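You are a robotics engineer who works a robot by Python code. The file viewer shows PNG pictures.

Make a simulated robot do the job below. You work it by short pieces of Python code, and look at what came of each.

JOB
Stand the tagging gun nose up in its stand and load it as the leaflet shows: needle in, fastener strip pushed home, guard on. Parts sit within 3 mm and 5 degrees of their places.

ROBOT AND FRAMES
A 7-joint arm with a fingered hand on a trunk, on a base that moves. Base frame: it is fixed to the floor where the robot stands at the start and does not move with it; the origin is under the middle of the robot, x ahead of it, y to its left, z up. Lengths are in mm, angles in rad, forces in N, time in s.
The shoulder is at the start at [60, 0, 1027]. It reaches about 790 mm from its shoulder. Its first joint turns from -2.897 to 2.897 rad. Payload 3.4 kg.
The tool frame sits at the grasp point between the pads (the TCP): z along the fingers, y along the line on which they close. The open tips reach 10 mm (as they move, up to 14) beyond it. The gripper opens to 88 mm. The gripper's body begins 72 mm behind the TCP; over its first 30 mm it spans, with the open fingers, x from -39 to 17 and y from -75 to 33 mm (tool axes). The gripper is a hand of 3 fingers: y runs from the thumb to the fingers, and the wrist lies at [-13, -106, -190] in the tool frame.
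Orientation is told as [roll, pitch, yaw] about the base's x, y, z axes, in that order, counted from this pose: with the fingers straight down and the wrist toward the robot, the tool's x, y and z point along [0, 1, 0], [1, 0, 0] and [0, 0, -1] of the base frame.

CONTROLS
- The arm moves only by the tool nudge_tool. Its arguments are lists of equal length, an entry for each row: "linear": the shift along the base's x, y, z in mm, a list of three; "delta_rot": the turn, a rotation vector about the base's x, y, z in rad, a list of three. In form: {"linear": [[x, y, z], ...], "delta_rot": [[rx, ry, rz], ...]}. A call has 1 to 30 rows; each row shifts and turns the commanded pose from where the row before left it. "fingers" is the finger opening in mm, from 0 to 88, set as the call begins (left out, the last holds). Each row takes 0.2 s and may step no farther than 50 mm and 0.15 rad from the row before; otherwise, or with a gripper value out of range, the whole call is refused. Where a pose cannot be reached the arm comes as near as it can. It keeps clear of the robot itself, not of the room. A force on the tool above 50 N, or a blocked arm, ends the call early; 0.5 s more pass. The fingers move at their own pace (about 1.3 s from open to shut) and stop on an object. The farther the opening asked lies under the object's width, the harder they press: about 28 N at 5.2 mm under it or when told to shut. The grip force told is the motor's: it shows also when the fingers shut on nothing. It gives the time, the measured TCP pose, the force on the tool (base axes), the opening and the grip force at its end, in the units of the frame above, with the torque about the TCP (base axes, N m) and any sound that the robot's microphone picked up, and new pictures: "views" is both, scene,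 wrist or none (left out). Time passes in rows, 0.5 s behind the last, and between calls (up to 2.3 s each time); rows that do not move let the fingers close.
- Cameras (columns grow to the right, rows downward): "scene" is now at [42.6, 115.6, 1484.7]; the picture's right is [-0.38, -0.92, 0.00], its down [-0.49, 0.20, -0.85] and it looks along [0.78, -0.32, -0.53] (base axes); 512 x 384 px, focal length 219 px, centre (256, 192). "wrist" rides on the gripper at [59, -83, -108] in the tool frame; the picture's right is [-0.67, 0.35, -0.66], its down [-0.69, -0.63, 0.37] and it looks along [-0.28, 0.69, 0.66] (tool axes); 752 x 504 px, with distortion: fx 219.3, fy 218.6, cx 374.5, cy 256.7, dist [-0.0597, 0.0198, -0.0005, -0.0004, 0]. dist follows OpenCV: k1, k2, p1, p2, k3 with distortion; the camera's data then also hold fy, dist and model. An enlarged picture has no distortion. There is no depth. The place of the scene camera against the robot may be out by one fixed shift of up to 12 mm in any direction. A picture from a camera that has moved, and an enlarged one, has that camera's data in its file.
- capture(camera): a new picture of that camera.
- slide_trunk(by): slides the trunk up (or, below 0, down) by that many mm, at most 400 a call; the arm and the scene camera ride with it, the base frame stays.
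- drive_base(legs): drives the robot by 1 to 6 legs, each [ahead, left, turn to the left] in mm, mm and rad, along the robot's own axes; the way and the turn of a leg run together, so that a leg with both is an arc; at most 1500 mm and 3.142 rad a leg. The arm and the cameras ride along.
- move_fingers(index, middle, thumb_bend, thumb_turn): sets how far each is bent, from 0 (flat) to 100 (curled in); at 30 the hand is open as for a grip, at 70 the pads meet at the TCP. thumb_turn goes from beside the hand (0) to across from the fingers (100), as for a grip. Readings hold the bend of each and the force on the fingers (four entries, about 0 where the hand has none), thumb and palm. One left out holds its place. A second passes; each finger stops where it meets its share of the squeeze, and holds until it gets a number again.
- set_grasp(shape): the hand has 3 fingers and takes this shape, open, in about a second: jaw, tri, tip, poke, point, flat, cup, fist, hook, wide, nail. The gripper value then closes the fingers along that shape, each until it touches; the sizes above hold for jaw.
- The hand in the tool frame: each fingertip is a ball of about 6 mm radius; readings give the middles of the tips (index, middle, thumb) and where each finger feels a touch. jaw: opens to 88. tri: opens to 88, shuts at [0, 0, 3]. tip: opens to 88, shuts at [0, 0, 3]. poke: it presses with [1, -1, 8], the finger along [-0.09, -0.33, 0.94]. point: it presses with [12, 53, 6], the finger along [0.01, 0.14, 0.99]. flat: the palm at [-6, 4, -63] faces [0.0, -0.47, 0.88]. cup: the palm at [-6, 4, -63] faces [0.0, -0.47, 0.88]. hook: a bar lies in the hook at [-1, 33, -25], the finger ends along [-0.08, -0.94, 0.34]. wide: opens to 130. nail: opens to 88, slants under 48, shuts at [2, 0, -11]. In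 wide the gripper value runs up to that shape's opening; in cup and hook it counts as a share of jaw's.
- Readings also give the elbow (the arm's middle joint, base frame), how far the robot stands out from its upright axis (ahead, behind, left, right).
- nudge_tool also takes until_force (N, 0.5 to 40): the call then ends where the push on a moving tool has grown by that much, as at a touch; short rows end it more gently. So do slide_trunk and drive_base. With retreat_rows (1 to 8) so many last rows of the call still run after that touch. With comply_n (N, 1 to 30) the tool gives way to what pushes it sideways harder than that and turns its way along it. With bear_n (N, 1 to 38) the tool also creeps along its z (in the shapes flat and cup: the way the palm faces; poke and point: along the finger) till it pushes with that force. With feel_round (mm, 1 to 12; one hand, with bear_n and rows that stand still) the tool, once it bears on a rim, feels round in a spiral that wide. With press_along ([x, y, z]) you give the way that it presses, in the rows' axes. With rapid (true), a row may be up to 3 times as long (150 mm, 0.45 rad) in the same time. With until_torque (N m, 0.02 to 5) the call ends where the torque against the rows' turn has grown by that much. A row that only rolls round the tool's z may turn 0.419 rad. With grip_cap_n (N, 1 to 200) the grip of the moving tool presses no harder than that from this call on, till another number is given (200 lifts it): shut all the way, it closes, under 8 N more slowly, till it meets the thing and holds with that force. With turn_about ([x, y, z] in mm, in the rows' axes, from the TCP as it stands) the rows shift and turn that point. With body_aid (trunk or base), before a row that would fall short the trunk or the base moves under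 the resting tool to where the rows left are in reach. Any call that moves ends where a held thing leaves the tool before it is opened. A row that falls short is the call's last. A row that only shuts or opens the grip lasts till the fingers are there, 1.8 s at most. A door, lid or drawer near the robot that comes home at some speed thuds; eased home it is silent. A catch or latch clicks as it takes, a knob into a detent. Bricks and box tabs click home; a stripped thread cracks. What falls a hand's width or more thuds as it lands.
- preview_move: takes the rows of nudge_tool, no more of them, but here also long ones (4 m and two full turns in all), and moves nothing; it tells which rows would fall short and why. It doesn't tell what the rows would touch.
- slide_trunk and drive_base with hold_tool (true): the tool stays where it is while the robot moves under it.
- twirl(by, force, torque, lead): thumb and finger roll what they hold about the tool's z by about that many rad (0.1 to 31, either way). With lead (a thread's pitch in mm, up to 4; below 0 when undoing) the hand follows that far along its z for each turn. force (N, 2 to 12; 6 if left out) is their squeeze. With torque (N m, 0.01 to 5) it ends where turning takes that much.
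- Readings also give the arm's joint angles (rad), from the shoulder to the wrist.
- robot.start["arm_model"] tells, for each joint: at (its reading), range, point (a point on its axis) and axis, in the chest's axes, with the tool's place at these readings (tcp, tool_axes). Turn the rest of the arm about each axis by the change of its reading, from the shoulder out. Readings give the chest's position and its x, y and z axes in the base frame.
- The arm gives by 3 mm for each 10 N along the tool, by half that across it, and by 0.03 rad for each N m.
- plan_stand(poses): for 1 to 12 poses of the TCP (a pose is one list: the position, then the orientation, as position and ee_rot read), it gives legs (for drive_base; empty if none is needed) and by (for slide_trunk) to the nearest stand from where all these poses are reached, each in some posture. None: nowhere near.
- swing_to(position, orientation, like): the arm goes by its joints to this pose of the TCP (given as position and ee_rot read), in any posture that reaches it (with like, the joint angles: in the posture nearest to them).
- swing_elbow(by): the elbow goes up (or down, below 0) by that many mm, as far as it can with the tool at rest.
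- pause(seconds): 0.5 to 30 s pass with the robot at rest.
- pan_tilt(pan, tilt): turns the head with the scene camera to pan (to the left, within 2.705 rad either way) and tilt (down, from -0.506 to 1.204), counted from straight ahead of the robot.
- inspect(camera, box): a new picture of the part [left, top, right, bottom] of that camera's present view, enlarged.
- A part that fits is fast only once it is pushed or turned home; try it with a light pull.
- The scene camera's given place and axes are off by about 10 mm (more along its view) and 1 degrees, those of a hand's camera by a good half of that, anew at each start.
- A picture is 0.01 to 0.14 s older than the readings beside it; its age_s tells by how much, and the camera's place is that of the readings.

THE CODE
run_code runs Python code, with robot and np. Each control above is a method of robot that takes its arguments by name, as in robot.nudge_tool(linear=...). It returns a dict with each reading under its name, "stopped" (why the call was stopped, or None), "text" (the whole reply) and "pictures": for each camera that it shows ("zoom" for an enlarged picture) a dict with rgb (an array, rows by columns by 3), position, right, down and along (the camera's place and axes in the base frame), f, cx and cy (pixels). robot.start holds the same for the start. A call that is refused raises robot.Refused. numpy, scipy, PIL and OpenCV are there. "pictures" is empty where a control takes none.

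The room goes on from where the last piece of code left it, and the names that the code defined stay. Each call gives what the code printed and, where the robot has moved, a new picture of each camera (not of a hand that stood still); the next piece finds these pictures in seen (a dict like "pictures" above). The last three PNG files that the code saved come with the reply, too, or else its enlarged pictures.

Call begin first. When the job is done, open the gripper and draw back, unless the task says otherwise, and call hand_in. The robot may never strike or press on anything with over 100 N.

Request:
begin()

```text
The code runs in /workdir/runs/start0.
time: 0.0
position: [317.0, -137.3, 1077.2]
ee_rot: [-0.002, 0.002, 0.001]
ft_force: [-0.4, 0.7, 0.1]
moment: [0.01, -0.05, -0.01]
gripper_width: 87.4
grip_force: 0.1
shape: jaw
bend: [30.0, 30.0, 30.0, 97.0]
finger forces: [0.0, 0.0, 0.0, 0.0, 0.0, 0.0]
fingertips: [[5.1, 48.7, 2.9], [-8.6, 50.2, 3.6], [-0.2, -50.3, 1.0]]
joint angles: [0.363, -0.546, -0.29, 2.208, 0.278, 0.949, -0.756]
elbow: [-46.3, 26.3, 1266.9]
trunk travel left (down, up): [-500.0, 90.0]
robot x, y, heading: [-2.1, 2.3, -0.003]
stands out: [381.0, 245.0, 241.0, 236.0]
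chest position: [-0.6, 0.1, 1025.7]
chest axes: [[1.0, 0.0, 0.0009], [0.0, 1.0, -0.0004], [-0.0009, 0.0004, 1.0]]
head pan, tilt: [-0.393, 0.562]
at 0 s; pictures: scene, wrist
```

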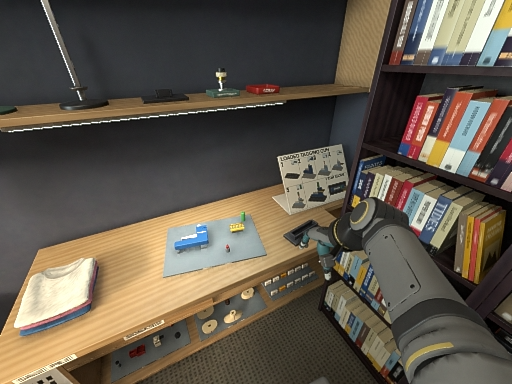

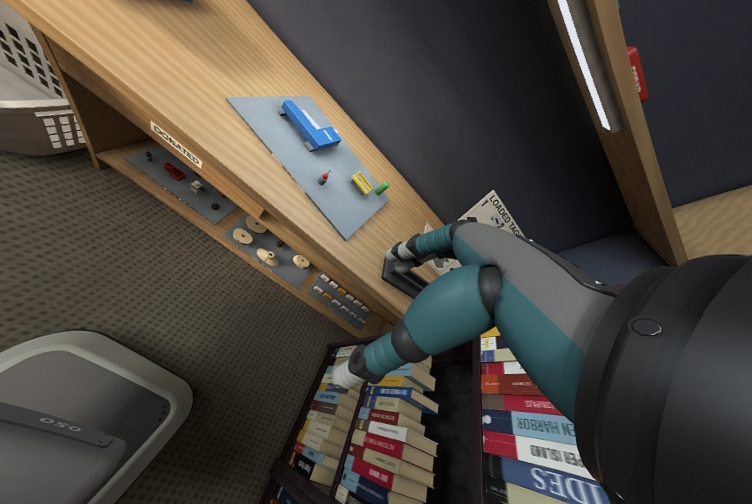

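```python
import numpy as np, json
from PIL import Image
print(robot.start.keys())
for k,v in robot.start.items():
    if k not in ('pictures','text'): print(k, v)
for k,v in robot.start['pictures'].items():
    print(k, {a:b for a,b in v.items() if a!='rgb'})
r=robot.inspect(camera='scene', box=[270,138,360,218])
print(r['text'])
Image.fromarray(r['pictures']['zoom']['rgb']).save('leaf.png')
r=robot.inspect(camera='scene', box=[160,200,270,280])
Image.fromarray(r['pictures']['zoom']['rgb']).save('mat.png')
r=robot.inspect(camera='scene', box=[270,205,340,260])
Image.fromarray(r['pictures']['zoom']['rgb']).save('stand.png')
```

```text
dict_keys(['stopped', 'text', 'time', 'position', 'ee_rot', 'ft_force', 'moment', 'gripper_width', 'grip_force', 'shape', 'bend', 'finger forces', 'fingertips', 'joint angles', 'elbow', 'trunk travel left (down, up)', 'robot x, y, heading', 'stands out', 'chest position', 'chest axes', 'head pan, tilt', 'pictures', 'arm_model'])
stopped None
time 0.0
position [317.0, -137.3, 1077.2]
ee_rot [-0.002, 0.002, 0.001]
ft_force [-0.4, 0.7, 0.1]
moment [0.01, -0.05, -0.01]
gripper_width 87.4
grip_force 0.1
shape jaw
bend [30.0, 30.0, 30.0, 97.0]
finger forces [0.0, 0.0, 0.0, 0.0, 0.0, 0.0]
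fingertips [[5.1, 48.7, 2.9], [-8.6, 50.2, 3.6], [-0.2, -50.3, 1.0]]
joint angles [0.363, -0.546, -0.29, 2.208, 0.278, 0.949, -0.756]
elbow [-46.3, 26.3, 1266.9]
trunk travel left (down, up) [-500.0, 90.0]
robot x, y, heading [-2.1, 2.3, -0.003]
stands out [381.0, 245.0, 241.0, 236.0]
chest position [-0.6, 0.1, 1025.7]
chest axes [[1.0, 0.0, 0.0009], [0.0, 1.0, -0.0004], [-0.0009, 0.0004, 1.0]]
head pan, tilt [-0.393, 0.562]
arm_model {'at': [0.36338, -0.54576, -0.28938, 2.20819, 0.27803, 0.94946, -0.75608], 'range': [[-2.86234, 2.86234], [-1.46608, 2.05949], [-2.56563, 2.56563], [0.03491, 2.56563], [-2.86234, 2.86234], [-2.00713, 2.00713], [-3.00197, 3.00197]], 'point': [[60.8, -0.4, -153.2], [60.9, -0.4, 0.3], [23.0, 14.0, 67.1], [-42.5, 28.4, 240.0], [39.5, -33.4, 262.7], [213.2, -151.2, 239.5], [255.3, -151.3, 183.6]], 'axis': [[-0.0009, 0.0004, -1.0], [0.3554, 0.9347, 0.0001], [-0.4845, 0.1842, 0.8552], [0.5688, 0.8091, 0.148], [0.8225, -0.5581, -0.1098], [0.5486, 0.7274, 0.4121], [0.6009, -0.0004, -0.7993]], 'slides': [False, False, False, False, False, False, False], 'tcp': [318.9, -138.6, 49.6], 'tool_axes': [[0.0003, 1.0, -0.0002], [1.0, -0.0003, -0.0012], [-0.0012, -0.0002, -1.0]]}
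scene {'position': array([  42.6,  115.6, 1484.7]), 'right': array([-0.3821, -0.9241,  0.    ]), 'down': array([-0.4917,  0.2033, -0.8467]), 'along': array([ 0.7824, -0.3236, -0.5321]), 'f': 219.3, 'cx': 256.0, 'cy': 192.0, 'age_s': 0.031}
wrist {'position': array([ 233.9,  -78.4, 1183.9]), 'right': array([ 0.3489, -0.6697,  0.6556]), 'down': array([-0.63  , -0.6855, -0.365 ]), 'along': array([ 0.6938, -0.2856, -0.661 ]), 'f': 219.3, 'cx': 374.5, 'cy': 256.7, 'fy': 218.6, 'dist': array([-0.0597,  0.0198, -0.0005, -0.0004,  0.    ]), 'model': 'radial', 'age_s': 0.033}
4.80 times; it has an f, cx and cy of its own
at 0 s; pictures: leaf.png, mat.png, stand.png
```

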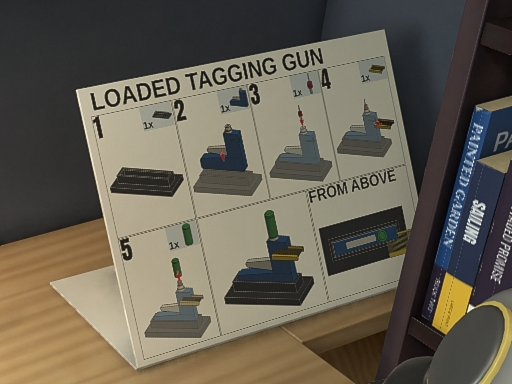

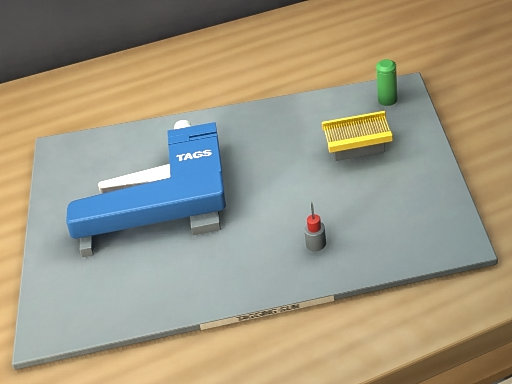

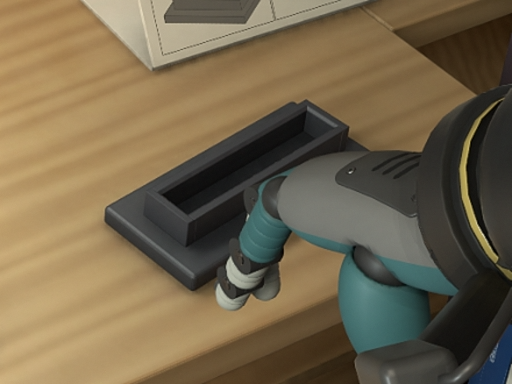

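```python
def zoom(cam, box, name, up=1):
    r=robot.inspect(camera=cam, box=[int(b) for b in box])
    p=r['pictures']['zoom']
    im=Image.fromarray(p['rgb'])
    if up!=1: im=im.resize((im.width*up, im.height*up), Image.LANCZOS)
    im.save(name)
    return p
p1=zoom('scene',[278,150,322,183],'a.png',2)
p2=zoom('scene',[310,145,354,178],'b.png',2)
p3=zoom('scene',[298,174,350,213],'c.png',2)
print({a:b for a,b in p1.items() if a!='rgb'})
```

```text
{'position': array([  42.6,  115.6, 1484.7]), 'right': array([-0.3821, -0.9241,  0.    ]), 'down': array([-0.4917,  0.2033, -0.8467]), 'along': array([ 0.7824, -0.3236, -0.5321]), 'f': 2551.8, 'cx': -256.0, 'cy': 488.7, 'age_s': 0.031}
at 0 s; pictures: a.png, b.png, c.png
```

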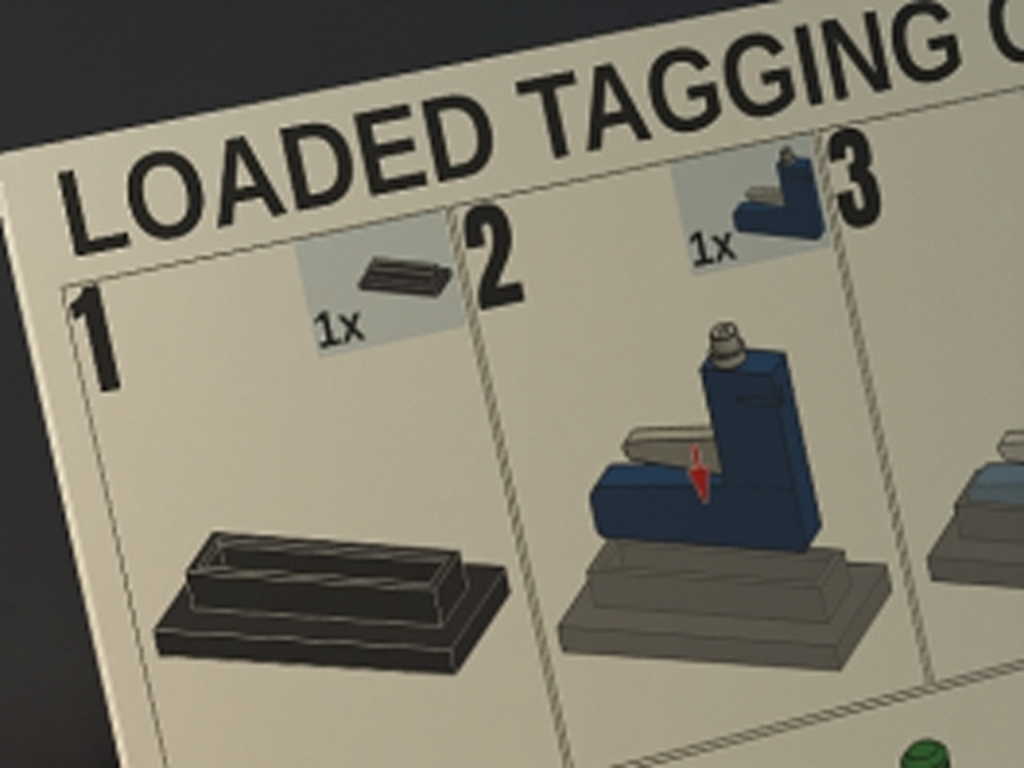

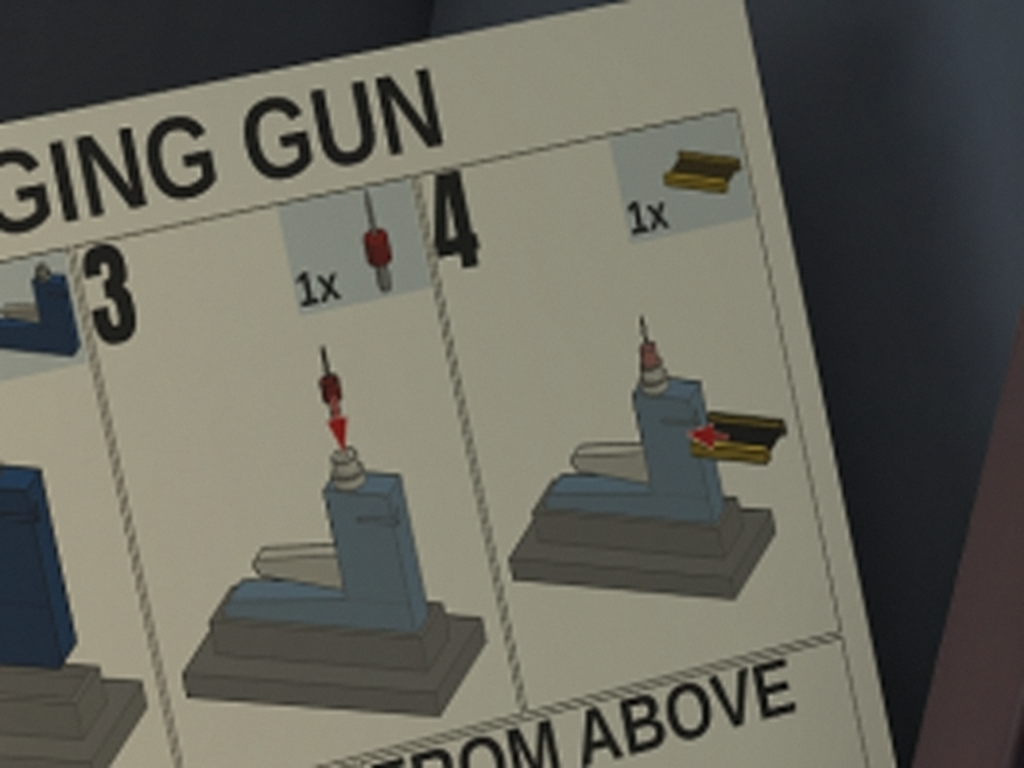

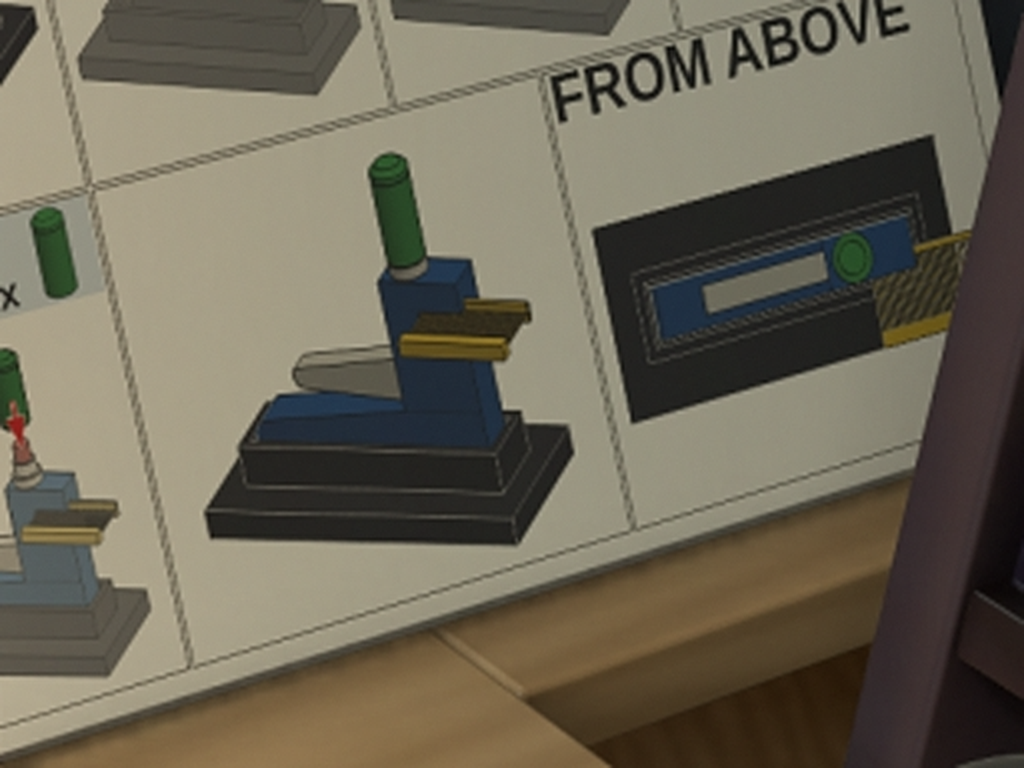

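```python
import cv2
from scipy.spatial.transform import Rotation as Rot
np.set_printoptions(precision=3, suppress=True, linewidth=150)
def ray(p,u,v):
    if 'dist' in p and p.get('dist') is not None:
        K=np.array([[p['f'],0,p['cx']],[0,p.get('fy',p['f']),p['cy']],[0,0,1]])
        x,y=cv2.undistortPointsIter(np.array([[[u,v]]],float),K,np.array(p['dist']),None,None,(3,100,1e-9))[0,0]
    else:
        x=(u-p['cx'])/p['f']; y=(v-p['cy'])/p.get('fy',p['f'])
    d=np.array(p['along'])+x*np.array(p['right'])+y*np.array(p['down'])
    return np.array(p['position'],float), d/np.linalg.norm(d)
def proj(p,X):
    X=np.atleast_2d(np.array(X,float))-p['position']
    x=X@p['right']/(X@p['along']); y=X@p['down']/(X@p['along'])
    if 'dist' in p and p.get('dist') is not None:
        k1,k2,p1,p2,k3=p['dist']; r2=x*x+y*y; s=1+k1*r2+k2*r2**2+k3*r2**3
        x,y=x*s+2*p1*x*y+p2*(r2+2*x*x), y*s+p1*(r2+2*y*y)+2*p2*x*y
    return np.c_[p['cx']+p['f']*x, p['cy']+p.get('fy',p['f'])*y]
def onz(p,u,v,z):
    o,d=ray(p,u,v); return o+d*(z-o[2])/d[2]
def tri(obs):
    A=np.zeros((3,3)); b=np.zeros(3); rs=[ray(*o) for o in obs]
    for o,d in rs:
        M=np.eye(3)-np.outer(d,d); A+=M; b+=M@o
    X=np.linalg.solve(A,b)
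    return X,[round(float(np.linalg.norm(np.cross(X-o,d))),2) for o,d in rs]
S0=robot.start['pictures']['scene']; W0=robot.start['pictures']['wrist']
for n,a,b in [('matFL',(163,277),(226,98)),('matFR',(266,255),(346,239)),('matBR',(250,213),(389,200)),('needle',(227.5,247),(324,176)),('guard',(243,213),(386,185))]:
    print(n,tri([(S0,*a),(W0,*b)]))
r=robot.pan_tilt(pan=0.6,tilt=0.7); Image.fromarray(r['pictures']['scene']['rgb']).save('a.png'); SL=r['pictures']['scene']
r=robot.pan_tilt(pan=-1.4,tilt=0.8); Image.fromarray(r['pictures']['scene']['rgb']).save('b.png'); SR=r['pictures']['scene']
r=robot.pan_tilt(pan=0,tilt=0.9); Image.fromarray(r['pictures']['scene']['rgb']).save('c.png'); SC=r['pictures']['scene']
print(r['text'])
```

```text
matFL (array([635.894, 230.295, 811.672]), [2.73, 2.73])
matFR (array([ 571.217, -145.756,  833.183]), [4.1, 4.1])
matBR (array([ 849.84 , -185.341,  819.78 ]), [1.41, 1.41])
needle (array([649.704, -15.667, 849.44 ]), [1.89, 1.89])
guard (array([ 806.012, -136.396,  868.26 ]), [1.34, 1.34])
time: 5.9
position: [317.0, -137.2, 1077.1]
ee_rot: [-0.002, 0.0, 0.001]
ft_force: [0.8, 1.3, 1.2]
moment: [0.03, 0.0, 0.01]
gripper_width: 87.4
grip_force: 0.0
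shape: jaw
bend: [30.0, 30.0, 30.0, 97.0]
finger forces: [0.0, 0.0, 0.0, 0.0, 0.1, 0.1]
fingertips: [[5.1, 48.7, 2.9], [-8.6, 50.2, 3.6], [-0.2, -50.3, 1.0]]
joint angles: [0.363, -0.546, -0.29, 2.21, 0.278, 0.948, -0.756]
elbow: [-43.7, 29.2, 1264.2]
trunk travel left (down, up): [-500.0, 90.0]
robot x, y, heading: [-2.1, 2.3, -0.003]
stands out: [381.0, 245.0, 237.0, 236.0]
chest position: [-0.6, 0.1, 1025.7]
chest axes: [[1.0, 0.0, 0.0009], [0.0, 1.0, -0.0004], [-0.0009, 0.0004, 1.0]]
head pan, tilt: [0.002, 0.901]
at 6 s; pictures: scene, wrist, a.png, b.png, c.png
```

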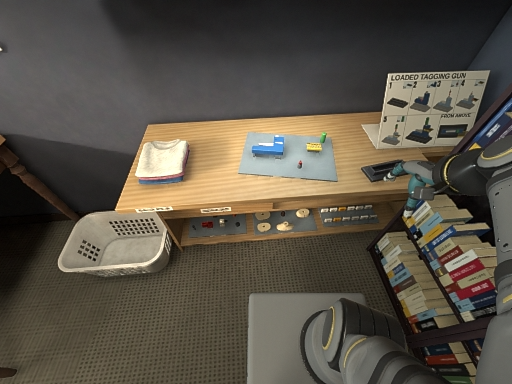

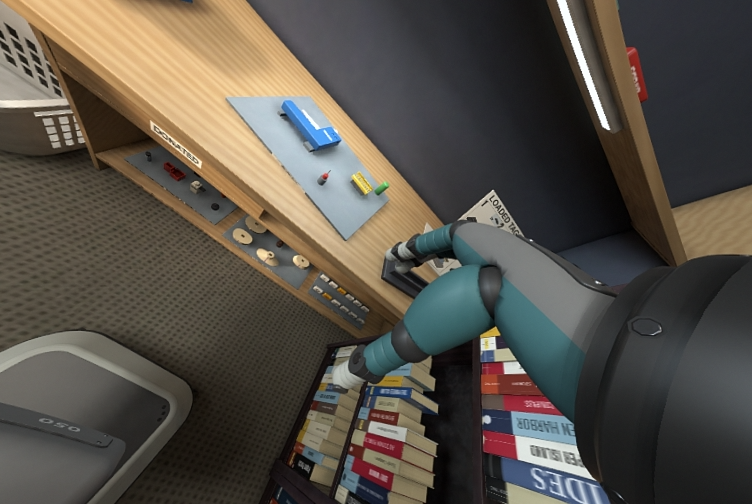

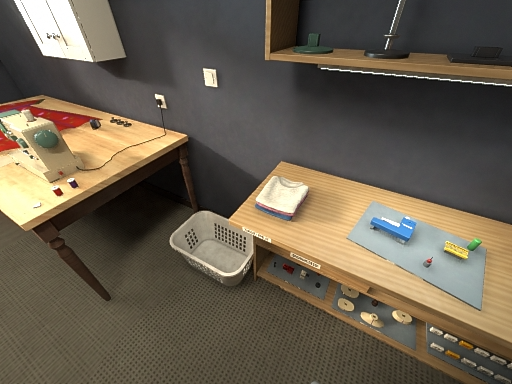

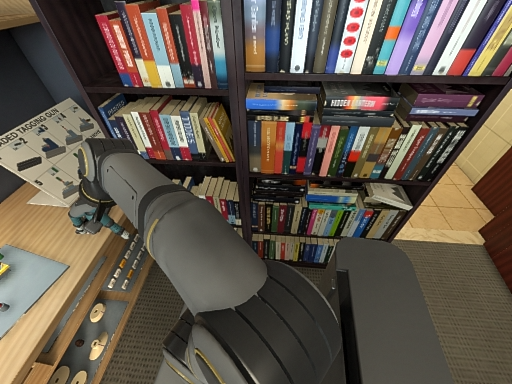

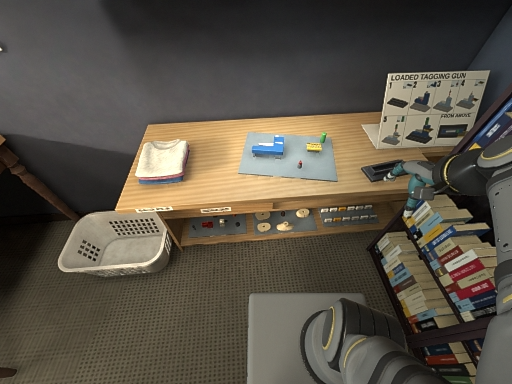

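```python
print({a:b for a,b in SC.items() if a!='rgb'})
for n,uv in [('deskFL',(116,210)),('deskF',(400,193)),('deskBL',(148,124)),('deskB',(370,112)),('standL',(362,167)),('standFL',(372,181)),('standBR',(402,159)),('gun',(268,150)),('needle',(300,166)),('strip',(314,149)),('guard',(323,141)),('leafFL',(378,149)),('leafFR',(452,145))]:
    print(n,onz(SC,*uv,820))
for n,uv in [('shelf floor corner',(368,249)),('basefront',(249,294))]:
    print(n,onz(SC,*uv,0), onz(SC,*uv,300))
p1=zoom('scene',[372,64,496,157],'a.png',2)
p2=zoom('scene',[232,120,344,204],'b.png',2)
p3=zoom('scene',[352,140,432,200],'c.png',2)
```

```text
{'position': array([  31. ,  158.7, 1449.6]), 'right': array([ 0.001, -1.   ,  0.   ]), 'down': array([-0.784, -0.001, -0.621]), 'along': array([ 0.621,  0.   , -0.784]), 'f': 219.3, 'cx': 256.0, 'cy': 192.0, 'age_s': 0.051}
deskFL [450.389 640.248 820.   ]
deskF [ 526.138 -366.859  820.   ]
deskBL [950.644 683.778 820.   ]
deskB [1057.19  -428.225  820.   ]
standL [ 659.171 -267.927  820.   ]
standFL [ 584.246 -283.669  820.   ]
standBR [ 706.141 -448.391  820.   ]
gun [761.614 107.354 820.   ]
needle [664.47  -18.844 820.   ]
strip [768.453 -92.423 820.   ]
guard [ 822.828 -141.723  820.   ]
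leafFL [ 768.889 -370.158  820.   ]
leafFR [ 796.101 -706.207  820.   ]
shelf floor corner [ 672.326 -624.736   -0.   ] [ 539.602 -462.601  300.   ]
basefront [377.848 201.551   0.   ] [306.067 192.683 300.   ]
at 6 s; pictures: a.png, b.png, c.png
```

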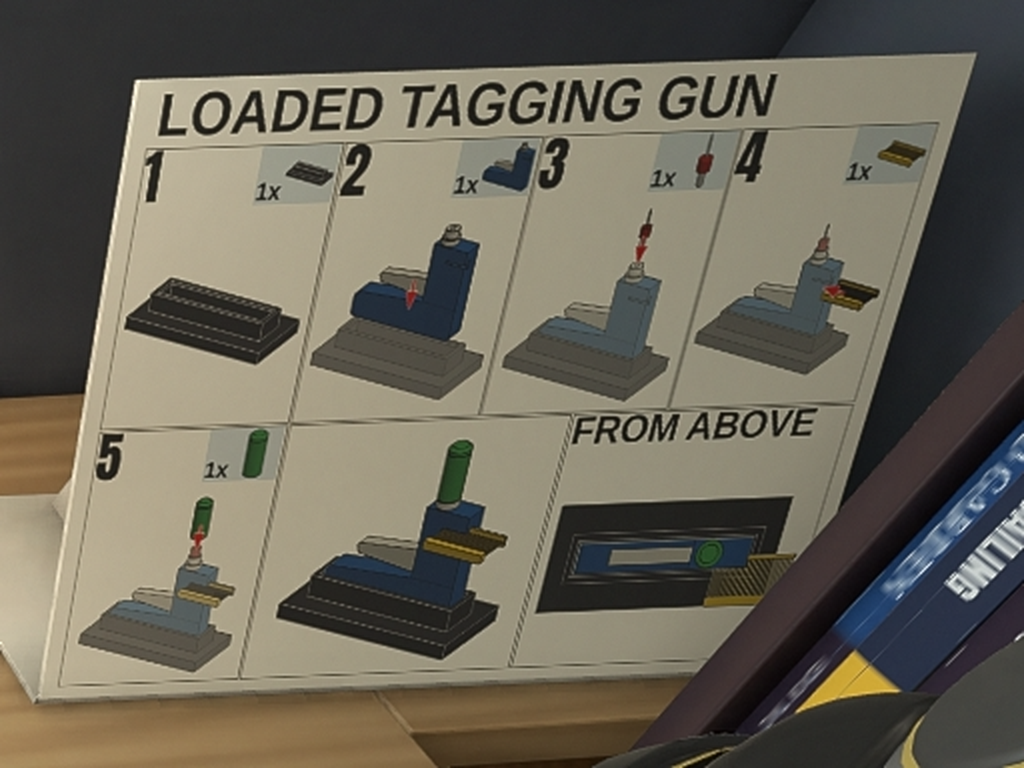

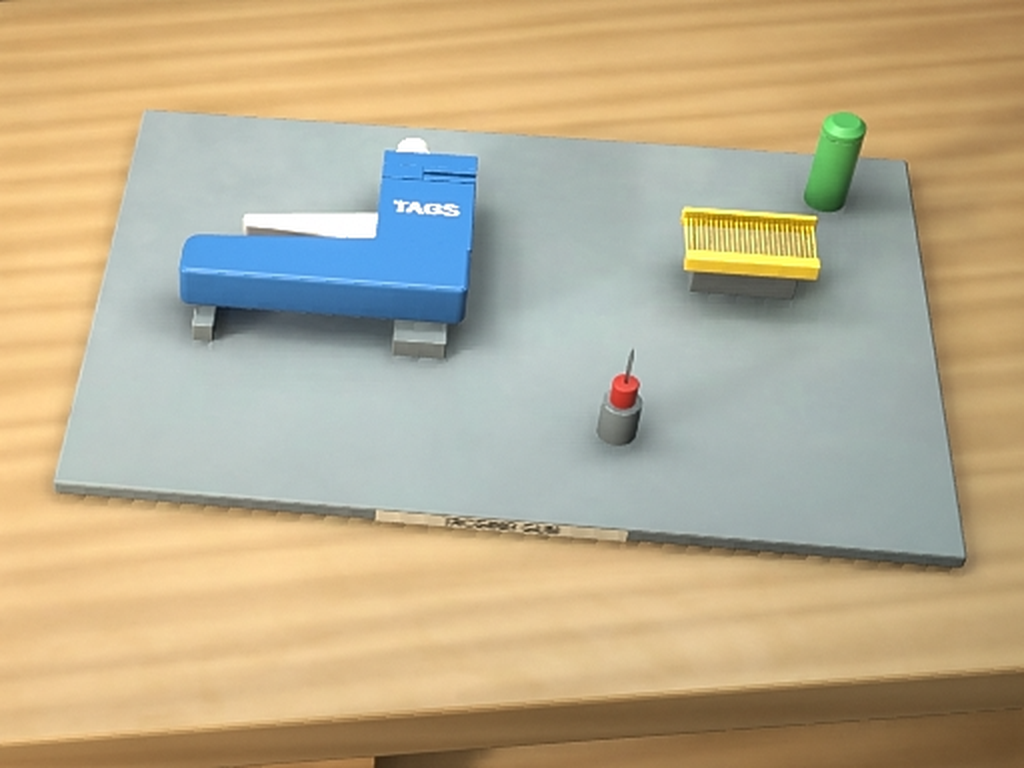

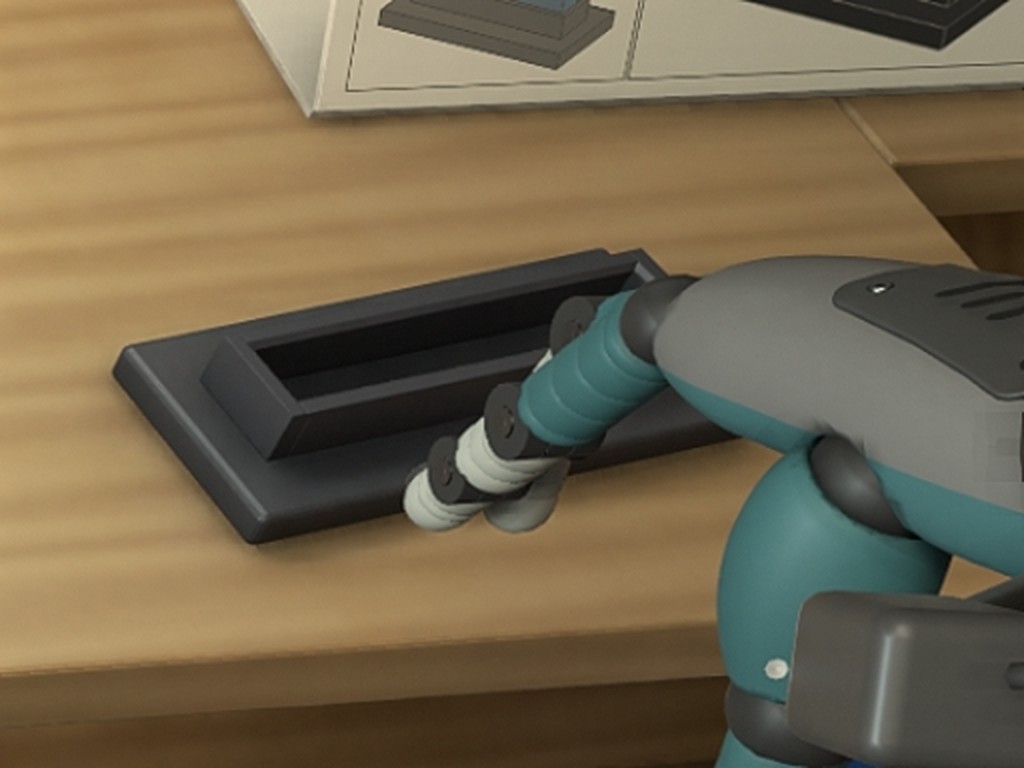

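```python
R0=np.array([[0,1,0],[1,0,0],[0,0,-1.]]).T
def rpy2R(r): return Rot.from_euler('xyz',r).as_matrix()@R0
def R2rpy(R): return Rot.from_matrix(R@R0.T).as_euler('xyz')
AM=robot.start['arm_model']
q0=np.array(AM['at']); PT=np.array(AM['point']); AX=np.array(AM['axis']); AX/=np.linalg.norm(AX,axis=1)[:,None]; QR=np.array(AM['range'])
def fk(q,full=False):
    R=np.eye(3); t=np.zeros(3); pts=[]; axs=[]
    for i in range(7):
        pts.append(R@PT[i]+t); axs.append(R@AX[i])
        Ri=Rot.from_rotvec(AX[i]*(q[i]-q0[i])).as_matrix()
        t=R@(PT[i]-Ri@PT[i])+t; R=R@Ri
    p=R@np.array(AM['tcp'])+t; Rt=R@np.array(AM['tool_axes']).T
    return (p,Rt,np.array(pts),np.array(axs)) if full else (p,Rt)
def ik(p,R,qs,chest,Rc=np.eye(3),it=150):
    p=Rc.T@(np.array(p)-chest); R=Rc.T@R; q=np.array(qs,float)
    for k in range(it):
        pp,RR,pts,axs=fk(q,True)
        e=np.r_[(p-pp)/300,Rot.from_matrix(R@RR.T).as_rotvec()]
        if np.linalg.norm(e)<1e-4: break
        J=np.r_[np.cross(axs,pp-pts).T/300,axs.T]
        dq=J.T@np.linalg.solve(J@J.T+1e-3*np.eye(6),e)
        dq*=min(1,0.3/np.abs(dq).max())
        q=np.clip(q+dq,QR[:,0]+.03,QR[:,1]-.03)
    return q,np.linalg.norm(e),(Rc@pts.T).T+chest
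print('redbox',tri([(S0,263,90),(W0,637,75)]))
print('led end',tri([(S0,283,102),(W0,607,128)]))
for uv in [(192,395),(85,331),(110,504)]:
    print(uv,[onz(W0,*uv,z) for z in (200,300,400)])
for uv in [(253,262),(330,268),(500,246)]:
    print('shelf foot',onz(SR,*uv,0))
r=robot.pan_tilt(pan=0,tilt=1.2); SD=r['pictures']['scene']
print(robot.plan_stand(poses=[[790,90,850,0,0,-1.57],[822,-141,850,0,0,0],[650,-400,900,0,0,0],[650,-400,880,*R2rpy(np.array([[0,0,1],[0,-1,0],[1,0,0.]]).T)]])['text'])
```

```text
redbox (array([ 905.183, -280.98 , 1367.495]), [9.53, 9.53])
led end (array([ 894.155, -354.434, 1316.278]), [2.95, 2.95])
(192, 395) [array([ 216.317, -183.436,  200.   ]), array([ 218.104, -172.76 ,  300.   ]), array([ 219.891, -162.085,  400.   ])]
(85, 331) [array([228.759, 149.011, 200.   ]), array([229.282, 125.897, 300.   ]), array([229.804, 102.784, 400.   ])]
(110, 504) [array([  -3.819, -211.769,  200.   ]), array([  20.342, -198.214,  300.   ]), array([  44.503, -184.659,  400.   ])]
shelf foot [ 101.042 -651.478    0.   ]
shelf foot [-433.421 -698.397    0.   ]
shelf foot [-1696.622 -1089.672     0.   ]
legs: [[300.0, 0.0, 0.0]]
by: 0.0
at 7 s; pictures: scene, wrist
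```

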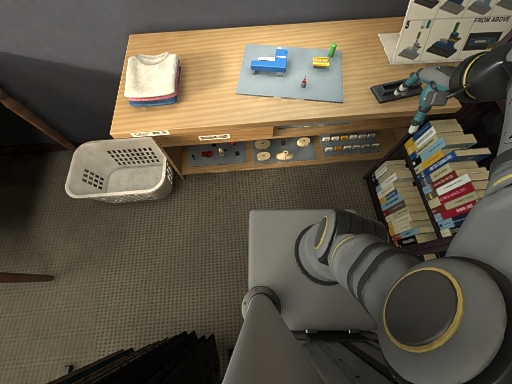

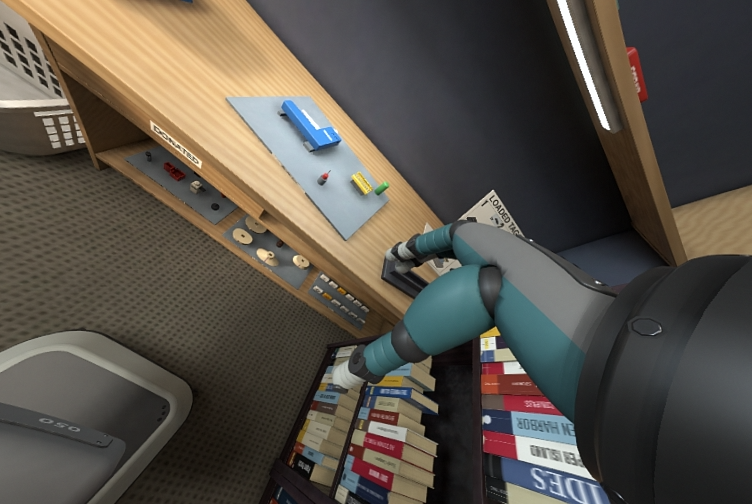

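```python
for uv in [(112,137),(273,127),(273,138),(400,117),(183,173),(372,160)]:
    print(uv,onz(SD,*uv,820),onz(SD,*uv,790))
r=robot.drive_base(legs=[[170,0,0]])
print(r['text'])
```

```text
(112, 137) [434.82  632.284 820.   ] [456.125 655.737 790.   ]
(273, 127) [475.537 101.956 820.   ] [498.859  99.146 790.   ]
(273, 138) [431.699 103.14  820.   ] [452.849 100.388 790.   ]
(400, 117) [ 517.781 -334.103  820.   ] [ 543.195 -358.508  790.   ]
(183, 173) [303.662 382.84  820.   ] [318.472 393.94  790.   ]
(372, 160) [ 349.935 -206.106  820.   ] [ 367.036 -224.171  790.   ]
time: 8.7
position: [487.8, -137.6, 1075.9]
ee_rot: [-0.002, 0.0, 0.001]
ft_force: [0.2, 0.7, -0.1]
moment: [0.03, -0.04, 0.0]
gripper_width: 87.5
grip_force: 0.0
shape: jaw
bend: [30.0, 30.0, 30.0, 97.0]
finger forces: [0.0, 0.0, 0.0, 0.1, 0.1, 0.0]
fingertips: [[5.1, 48.7, 2.9], [-8.6, 50.2, 3.6], [-0.2, -50.3, 1.0]]
joint angles: [0.363, -0.546, -0.29, 2.21, 0.278, 0.949, -0.756]
elbow: [129.4, 27.1, 1262.7]
trunk travel left (down, up): [-500.0, 90.0]
robot x, y, heading: [173.4, -1.0, 0.003]
stands out: [380.0, 253.0, 238.0, 238.0]
chest position: [171.5, 0.1, 1026.3]
chest axes: [[1.0, 0.0, 0.0015], [0.0, 1.0, -0.0004], [-0.0015, 0.0004, 1.0]]
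head pan, tilt: [0.002, 1.199]
at 9 s; pictures: scene, wrist
```

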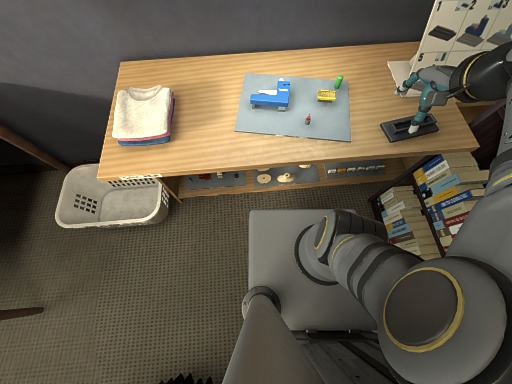

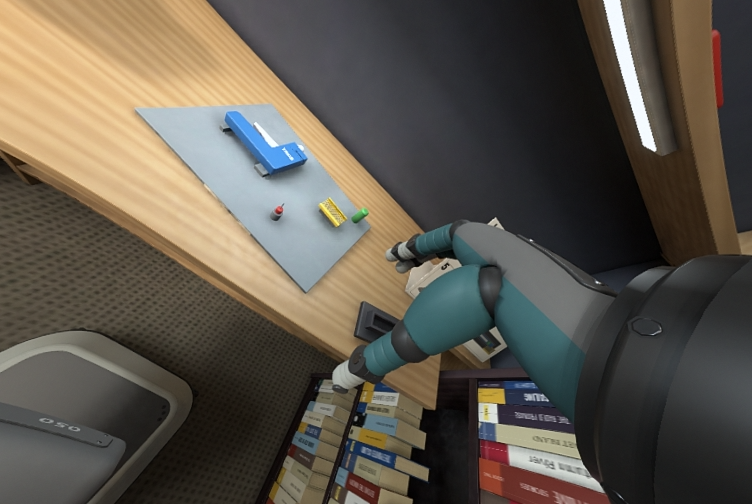

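```python
import pickle
ST={'r':r}
def cur():
    r=ST['r']; return np.array(r['position'],float), rpy2R(r['ee_rot'])
CMD={'p':cur()[0],'R':cur()[1]}
def show(r,extra=()):
    keys=['position','ee_rot','ft_force','moment','gripper_width','grip_force']+list(extra)
    print('t',r['time'],'stopped:',r['stopped'],*[f"{k}={r.get(k)}" for k in keys])
    for l in r['text'].split('\n'):
        if any(w in l for w in ('sound','short','touch','click','heard')): print('   >>',l)
def upd(r):
    ST['r']=r; return r
def rows(p0,R0_,p1,R1,step=30,rstep=0.1,nmin=1):
    rv=Rot.from_matrix(R1@R0_.T).as_rotvec(); d=np.array(p1,float)-p0
    n=int(max(nmin,np.ceil(np.linalg.norm(d)/step),np.ceil(np.linalg.norm(rv)/rstep)))
    return [list(d/n)]*n,[list(rv/n)]*n
def nudge(lin,rot=None,quiet=False,**kw):
    lin=[[float(x) for x in l] for l in lin]
    rot=[[0.,0.,0.]]*len(lin) if rot is None else [[float(x) for x in l] for l in rot]
    r=upd(robot.nudge_tool(linear=lin,delta_rot=rot,**kw))
    if not quiet or r['stopped']: show(r)
    return r
def goto(p,R=None,step=30,rstep=0.1,quiet=False,**kw):
    p0,Rc=cur()
    if R is None: R=Rc
    lin,rot=rows(p0,Rc,p,R,step,rstep)
    for i in range(0,len(lin),30):
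        r=nudge(lin[i:i+30],rot[i:i+30],quiet=True,**kw)
        if r['stopped']: break
    if not quiet: 
        show(r,['joint angles','elbow'])
    return r
def prev(p,R):
    p0,Rc=cur(); lin,rot=rows(p0,Rc,p,R,45,0.14)
    print(robot.preview_move(linear=[list(map(float,l)) for l in lin],delta_rot=[list(map(float,l)) for l in rot])['text'])
def Rz(a): return Rot.from_rotvec([0,0,a]).as_matrix()
def Ry(a): return Rot.from_rotvec([0,a,0]).as_matrix()
def Rx(a): return Rot.from_rotvec([a,0,0]).as_matrix()
VIEWS={}
def cap(name,cam='wrist'):
    r=robot.capture(camera=cam); p=r['pictures'][cam]; p['tool']=cur(); VIEWS[name]=p; return p
prev([700,-40,960],R0)
r=goto([700,-40,960],R0)
p=cap('v1')
print(robot.capture(camera='wrist').keys())
```

```text
every row is in reach
fingertips at the last pose, as now bent (base frame): [[751.0, -35.0, 959.0], [752.0, -49.0, 958.0], [652.0, -40.0, 960.0]]
t 11.3 stopped: None position=[701.8, -41.5, 958.9] ee_rot=[-0.002, 0.002, 0.001] ft_force=[0.1, 0.1, 0.0] moment=[0.04, 0.01, 0.01] gripper_width=87.5 grip_force=0.1 joint angles=[0.147, 0.194, 0.002, 1.906, 0.218, 0.41, -0.319] elbow=[314.0, -10.0, 1276.2]
dict_keys(['stopped', 'text', 'taken', 'pictures'])
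at 11 s; pictures: scene, wrist
```

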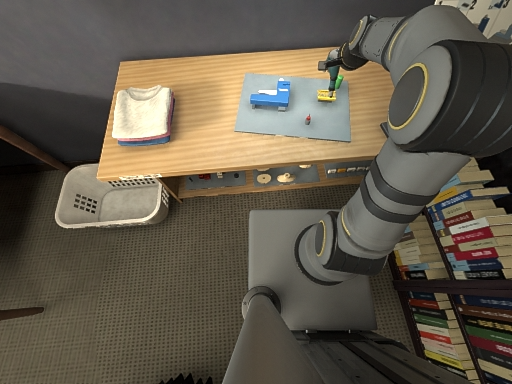

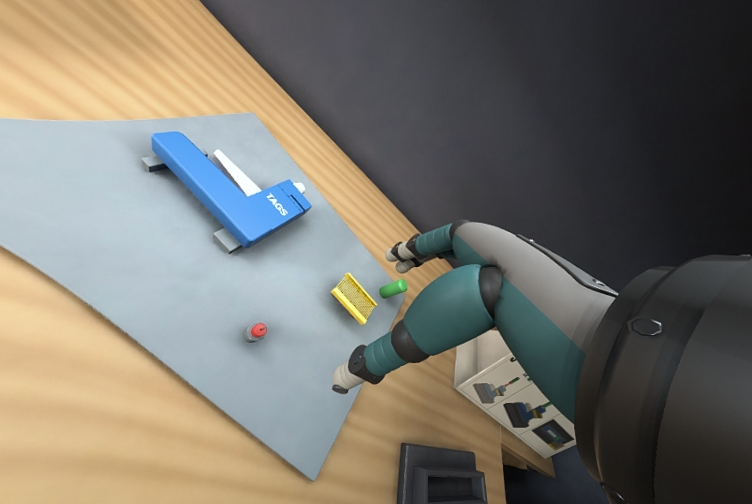

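```python
def look(name,X,mag=6,cam='wrist',save=None,up=1,base=None):
    p=base if base is not None else robot.capture(camera=cam)['pictures'][cam]
    H,W=p['rgb'].shape[:2]
    u,v=proj(p,X)[0] if len(X)==3 else X
    w,h=W/mag,H/mag
    l=int(np.clip(u-w/2,0,W-w-1)); t=int(np.clip(v-h/2,0,H-h-1))
    z=robot.inspect(camera=cam,box=[l,t,l+int(round(w)),t+int(round(h))])['pictures']['zoom']
    z['tool']=cur(); z['cam']=cam; VIEWS[name]=z
    if save:
        im=Image.fromarray(z['rgb'])
        if up!=1: im=im.resize((int(im.width*up),int(im.height*up)),Image.LANCZOS)
        im.save(save)
    return z
z=look('v1gun',(228,190),3.5,save='a.png')
print({a:b for a,b in z.items() if a!='rgb'}, z['rgb'].shape)
print({a:b for a,b in p.items() if a!='rgb'})
z=look('v1strip',(368,298),6,save='b.png')
z=look('v1needle',(257,332),6,save='c.png')
```

```text
{'position': array([ 619.6,   17.6, 1066.6]), 'right': array([ 0.347, -0.669,  0.657]), 'down': array([-0.629, -0.686, -0.365]), 'along': array([ 0.695, -0.287, -0.659]), 'f': 728.2, 'cx': 883.3, 'cy': 482.6, 'age_s': 0.042, 'tool': (array([701.8, -41.5, 958.9]), array([[-0.001,  1.   , -0.002],
       [ 1.   ,  0.001, -0.002],
       [-0.002, -0.002, -1.   ]])), 'cam': 'wrist'} (503, 752, 3)
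{'position': array([ 619.6,   17.6, 1066.6]), 'right': array([ 0.347, -0.669,  0.657]), 'down': array([-0.629, -0.686, -0.365]), 'along': array([ 0.695, -0.287, -0.659]), 'f': 219.3, 'cx': 374.5, 'cy': 256.7, 'fy': 218.6, 'dist': array([-0.06 ,  0.02 , -0.001, -0.   ,  0.   ]), 'model': 'radial', 'age_s': 0.042, 'tool': (array([701.8, -41.5, 958.9]), array([[-0.001,  1.   , -0.002],
       [ 1.   ,  0.001, -0.002],
       [-0.002, -0.002, -1.   ]]))}
at 11 s; pictures: a.png, b.png, c.png
```

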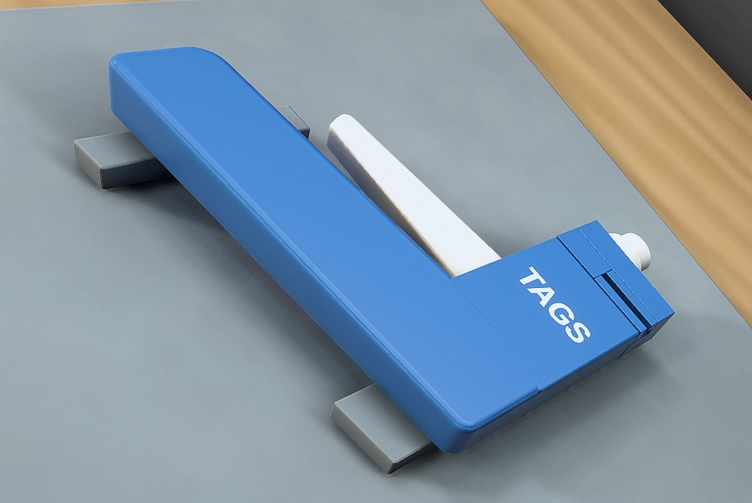

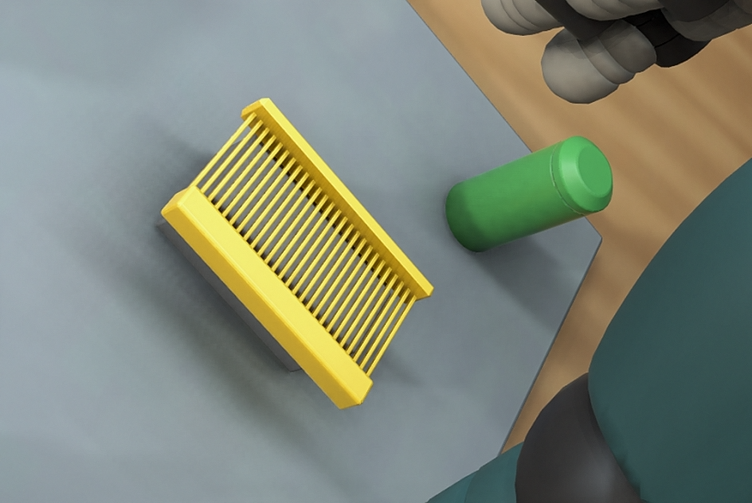

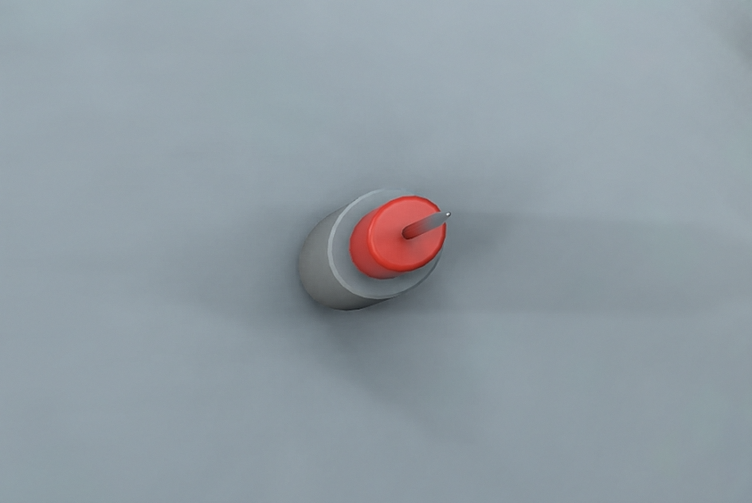

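```python
GUN=np.array([760,100,845.]); STRIP=np.array([770,-100,845.]); NEED=np.array([655,-15,850.])
r=goto([720,30,950],Rz(-0.8)@R0)
p=cap('v2')
print(proj(p,[GUN,STRIP,NEED]))
z=look('v2gun',GUN,3.5,save='a.png',base=p)
z=look('v2strip',STRIP,5,save='b.png',base=p)
z=look('v2needle',NEED,6,save='c.png',base=p)
```

```text
t 13.6 stopped: None position=[719.0, 30.9, 952.4] ee_rot=[0.001, -0.004, -0.805] ft_force=[-0.1, 0.4, 0.3] moment=[0.0, -0.05, 0.0] gripper_width=87.5 grip_force=0.0 joint angles=[-0.564, 0.394, -0.394, 1.688, -0.562, 0.806, 1.365] elbow=[347.6, 56.8, 1252.3]
[[218.315 291.478]
 [381.041 273.486]
 [355.673 377.619]]
at 14 s; pictures: scene, wrist, a.png, b.png, c.png
```

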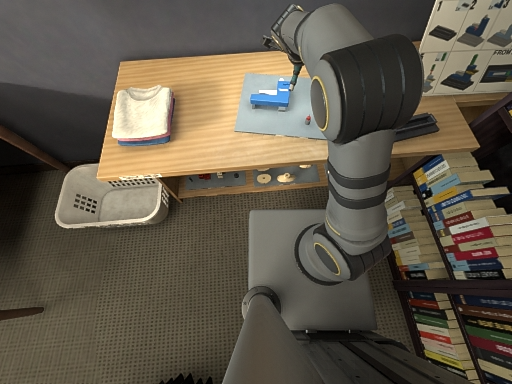

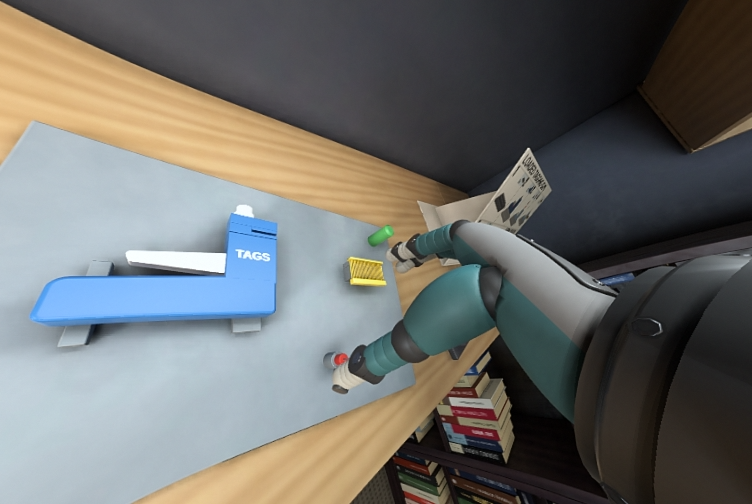

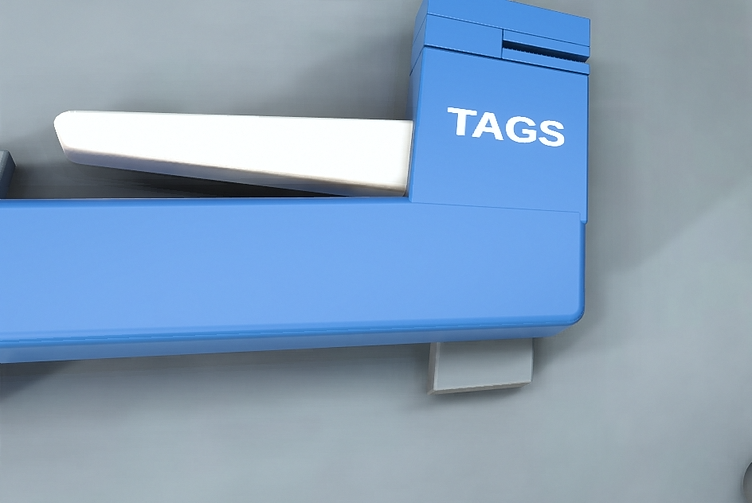

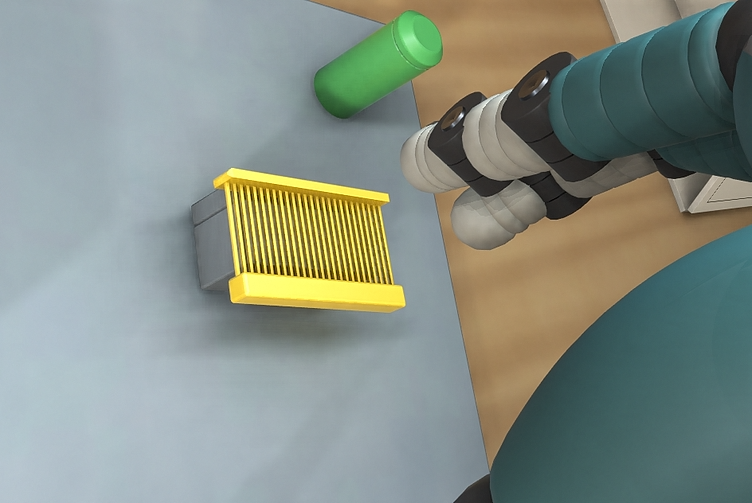

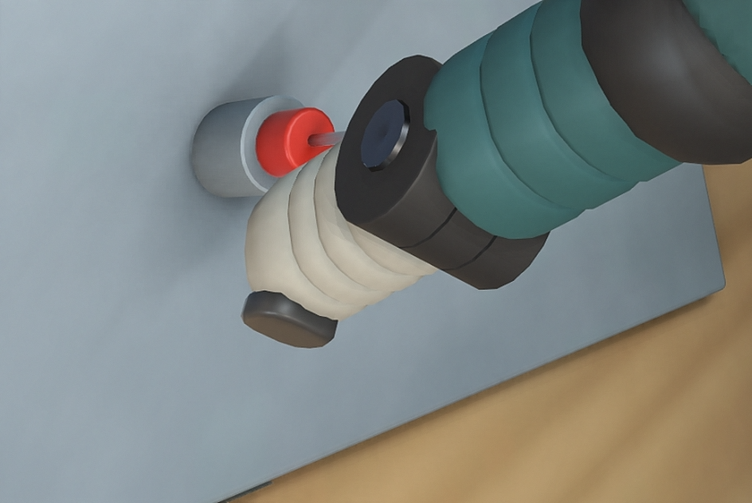

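```python
X,e=tri([(VIEWS['v1gun'],556,305),(VIEWS['v2gun'],506,127)]); print('TAGS',X,e); HEAD=X+np.array([5,0,0])
X,e=tri([(VIEWS['v1strip'],591,173),(VIEWS['v2strip'],423,37)]); print('guard top',X,e); GT=X
X,e=tri([(VIEWS['v1needle'],407,233),(VIEWS['v2needle'],312,140)]); print('hub top',X,e); NT=X
X,e=tri([(VIEWS['v1strip'],266,98),(VIEWS['v2strip'],232,168)]); print('strip far left',X,e)
X,e=tri([(VIEWS['v1strip'],340,408),(VIEWS['v2strip'],405,305)]); print('strip near right',X,e)
def views(n,save=None):
    p=cap(n)
    for k,(nm,X,m) in enumerate([('head',HEAD,6),('strip',STRIP,6),('guard',GT-[0,0,15],6),('needle',NT,6)]):
        u,v=proj(p,X)[0]
        if (X-p['position'])@p['along']>20 and 20<u<600 and 20<v<484:
            look(n+nm,X,m,base=p)
    return p
views('v2b')
for n,pp,RR in [('v3',[740,-30,940],Rz(-1.4)@R0),('v4',[720,-110,940],Rz(0.5)@R0),('v5',[730,-160,940],Rz(1.0)@R0)]:
    prev(pp,RR)
    r=goto(pp,RR); views(n)
def sheet(names,fn,cols=2):
    ims=[VIEWS[n]['rgb'] for n in names]
    h=max(i.shape[0] for i in ims); w=max(i.shape[1] for i in ims)
    rws=(len(ims)+cols-1)//cols
    S=np.zeros((h*rws,w*cols,3),np.uint8)
    for k,i in enumerate(ims): S[(k//cols)*h:(k//cols)*h+i.shape[0],(k%cols)*w:(k%cols)*w+i.shape[1]]=i
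    Image.fromarray(S).save(fn)
print(list(VIEWS))
sheet(['v3','v4','v5','v2bhead'],'a.png')
```

```text
TAGS [799.099  66.644 838.571] [2.88, 2.88]
guard top [ 842.994 -140.176  854.608] [2.1, 2.1]
hub top [677.041 -14.203 839.404] [2.42, 2.42]
strip far left [799.603 -58.274 838.484] [1.89, 1.89]
strip near right [ 754.197 -112.224  837.826] [0.09, 0.09]
every row is in reach
fingertips at the last pose, as now bent (base frame): [[754.0, -78.0, 937.0], [741.0, -82.0, 936.0], [732.0, 18.0, 938.0]]
t 16.0 stopped: None position=[742.1, -28.4, 940.4] ee_rot=[0.002, -0.002, -1.395] ft_force=[0.4, -0.2, -0.5] moment=[0.03, 0.01, 0.0] gripper_width=87.5 grip_force=0.0 joint angles=[-0.457, 0.688, -0.468, 1.312, -0.386, 1.166, 1.635] elbow=[406.4, 70.4, 1208.9]
every row is in reach
fingertips at the last pose, as now bent (base frame): [[759.0, -84.0, 937.0], [767.0, -96.0, 936.0], [675.0, -136.0, 938.0]]
t 21.0 stopped: None position=[717.0, -113.1, 938.6] ee_rot=[-0.005, 0.0, 0.494] ft_force=[-0.7, 0.0, 0.8] moment=[0.02, 0.04, 0.0] gripper_width=87.5 grip_force=0.1 joint angles=[0.855, 0.515, 0.572, 1.611, 0.344, 0.689, -1.122] elbow=[345.9, -105.4, 1238.4]
every row is in reach
fingertips at the last pose, as now bent (base frame): [[753.0, -116.0, 938.0], [765.0, -122.0, 937.0], [704.0, -202.0, 939.0]]
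t 22.9 stopped: None position=[731.2, -159.2, 940.4] ee_rot=[0.003, 0.003, 1.005] ft_force=[-0.4, 0.3, 0.0] moment=[0.02, 0.03, -0.02] gripper_width=87.5 grip_force=0.1 joint angles=[0.824, 0.885, 0.599, 1.033, 0.195, 1.236, -1.497] elbow=[394.5, -147.5, 1168.9]
['v1', 'v1gun', 'v1strip', 'v1needle', 'v2', 'v2gun', 'v2strip', 'v2needle', 'v2b', 'v2bhead', 'v2bstrip', 'v2bguard', 'v2bneedle', 'v3', 'v3head', 'v3strip', 'v3guard', 'v3needle', 'v4', 'v4head', 'v4strip', 'v4guard', 'v4needle', 'v5', 'v5head', 'v5strip', 'v5guard', 'v5needle']
at 23 s; pictures: scene, wrist, a.png
```

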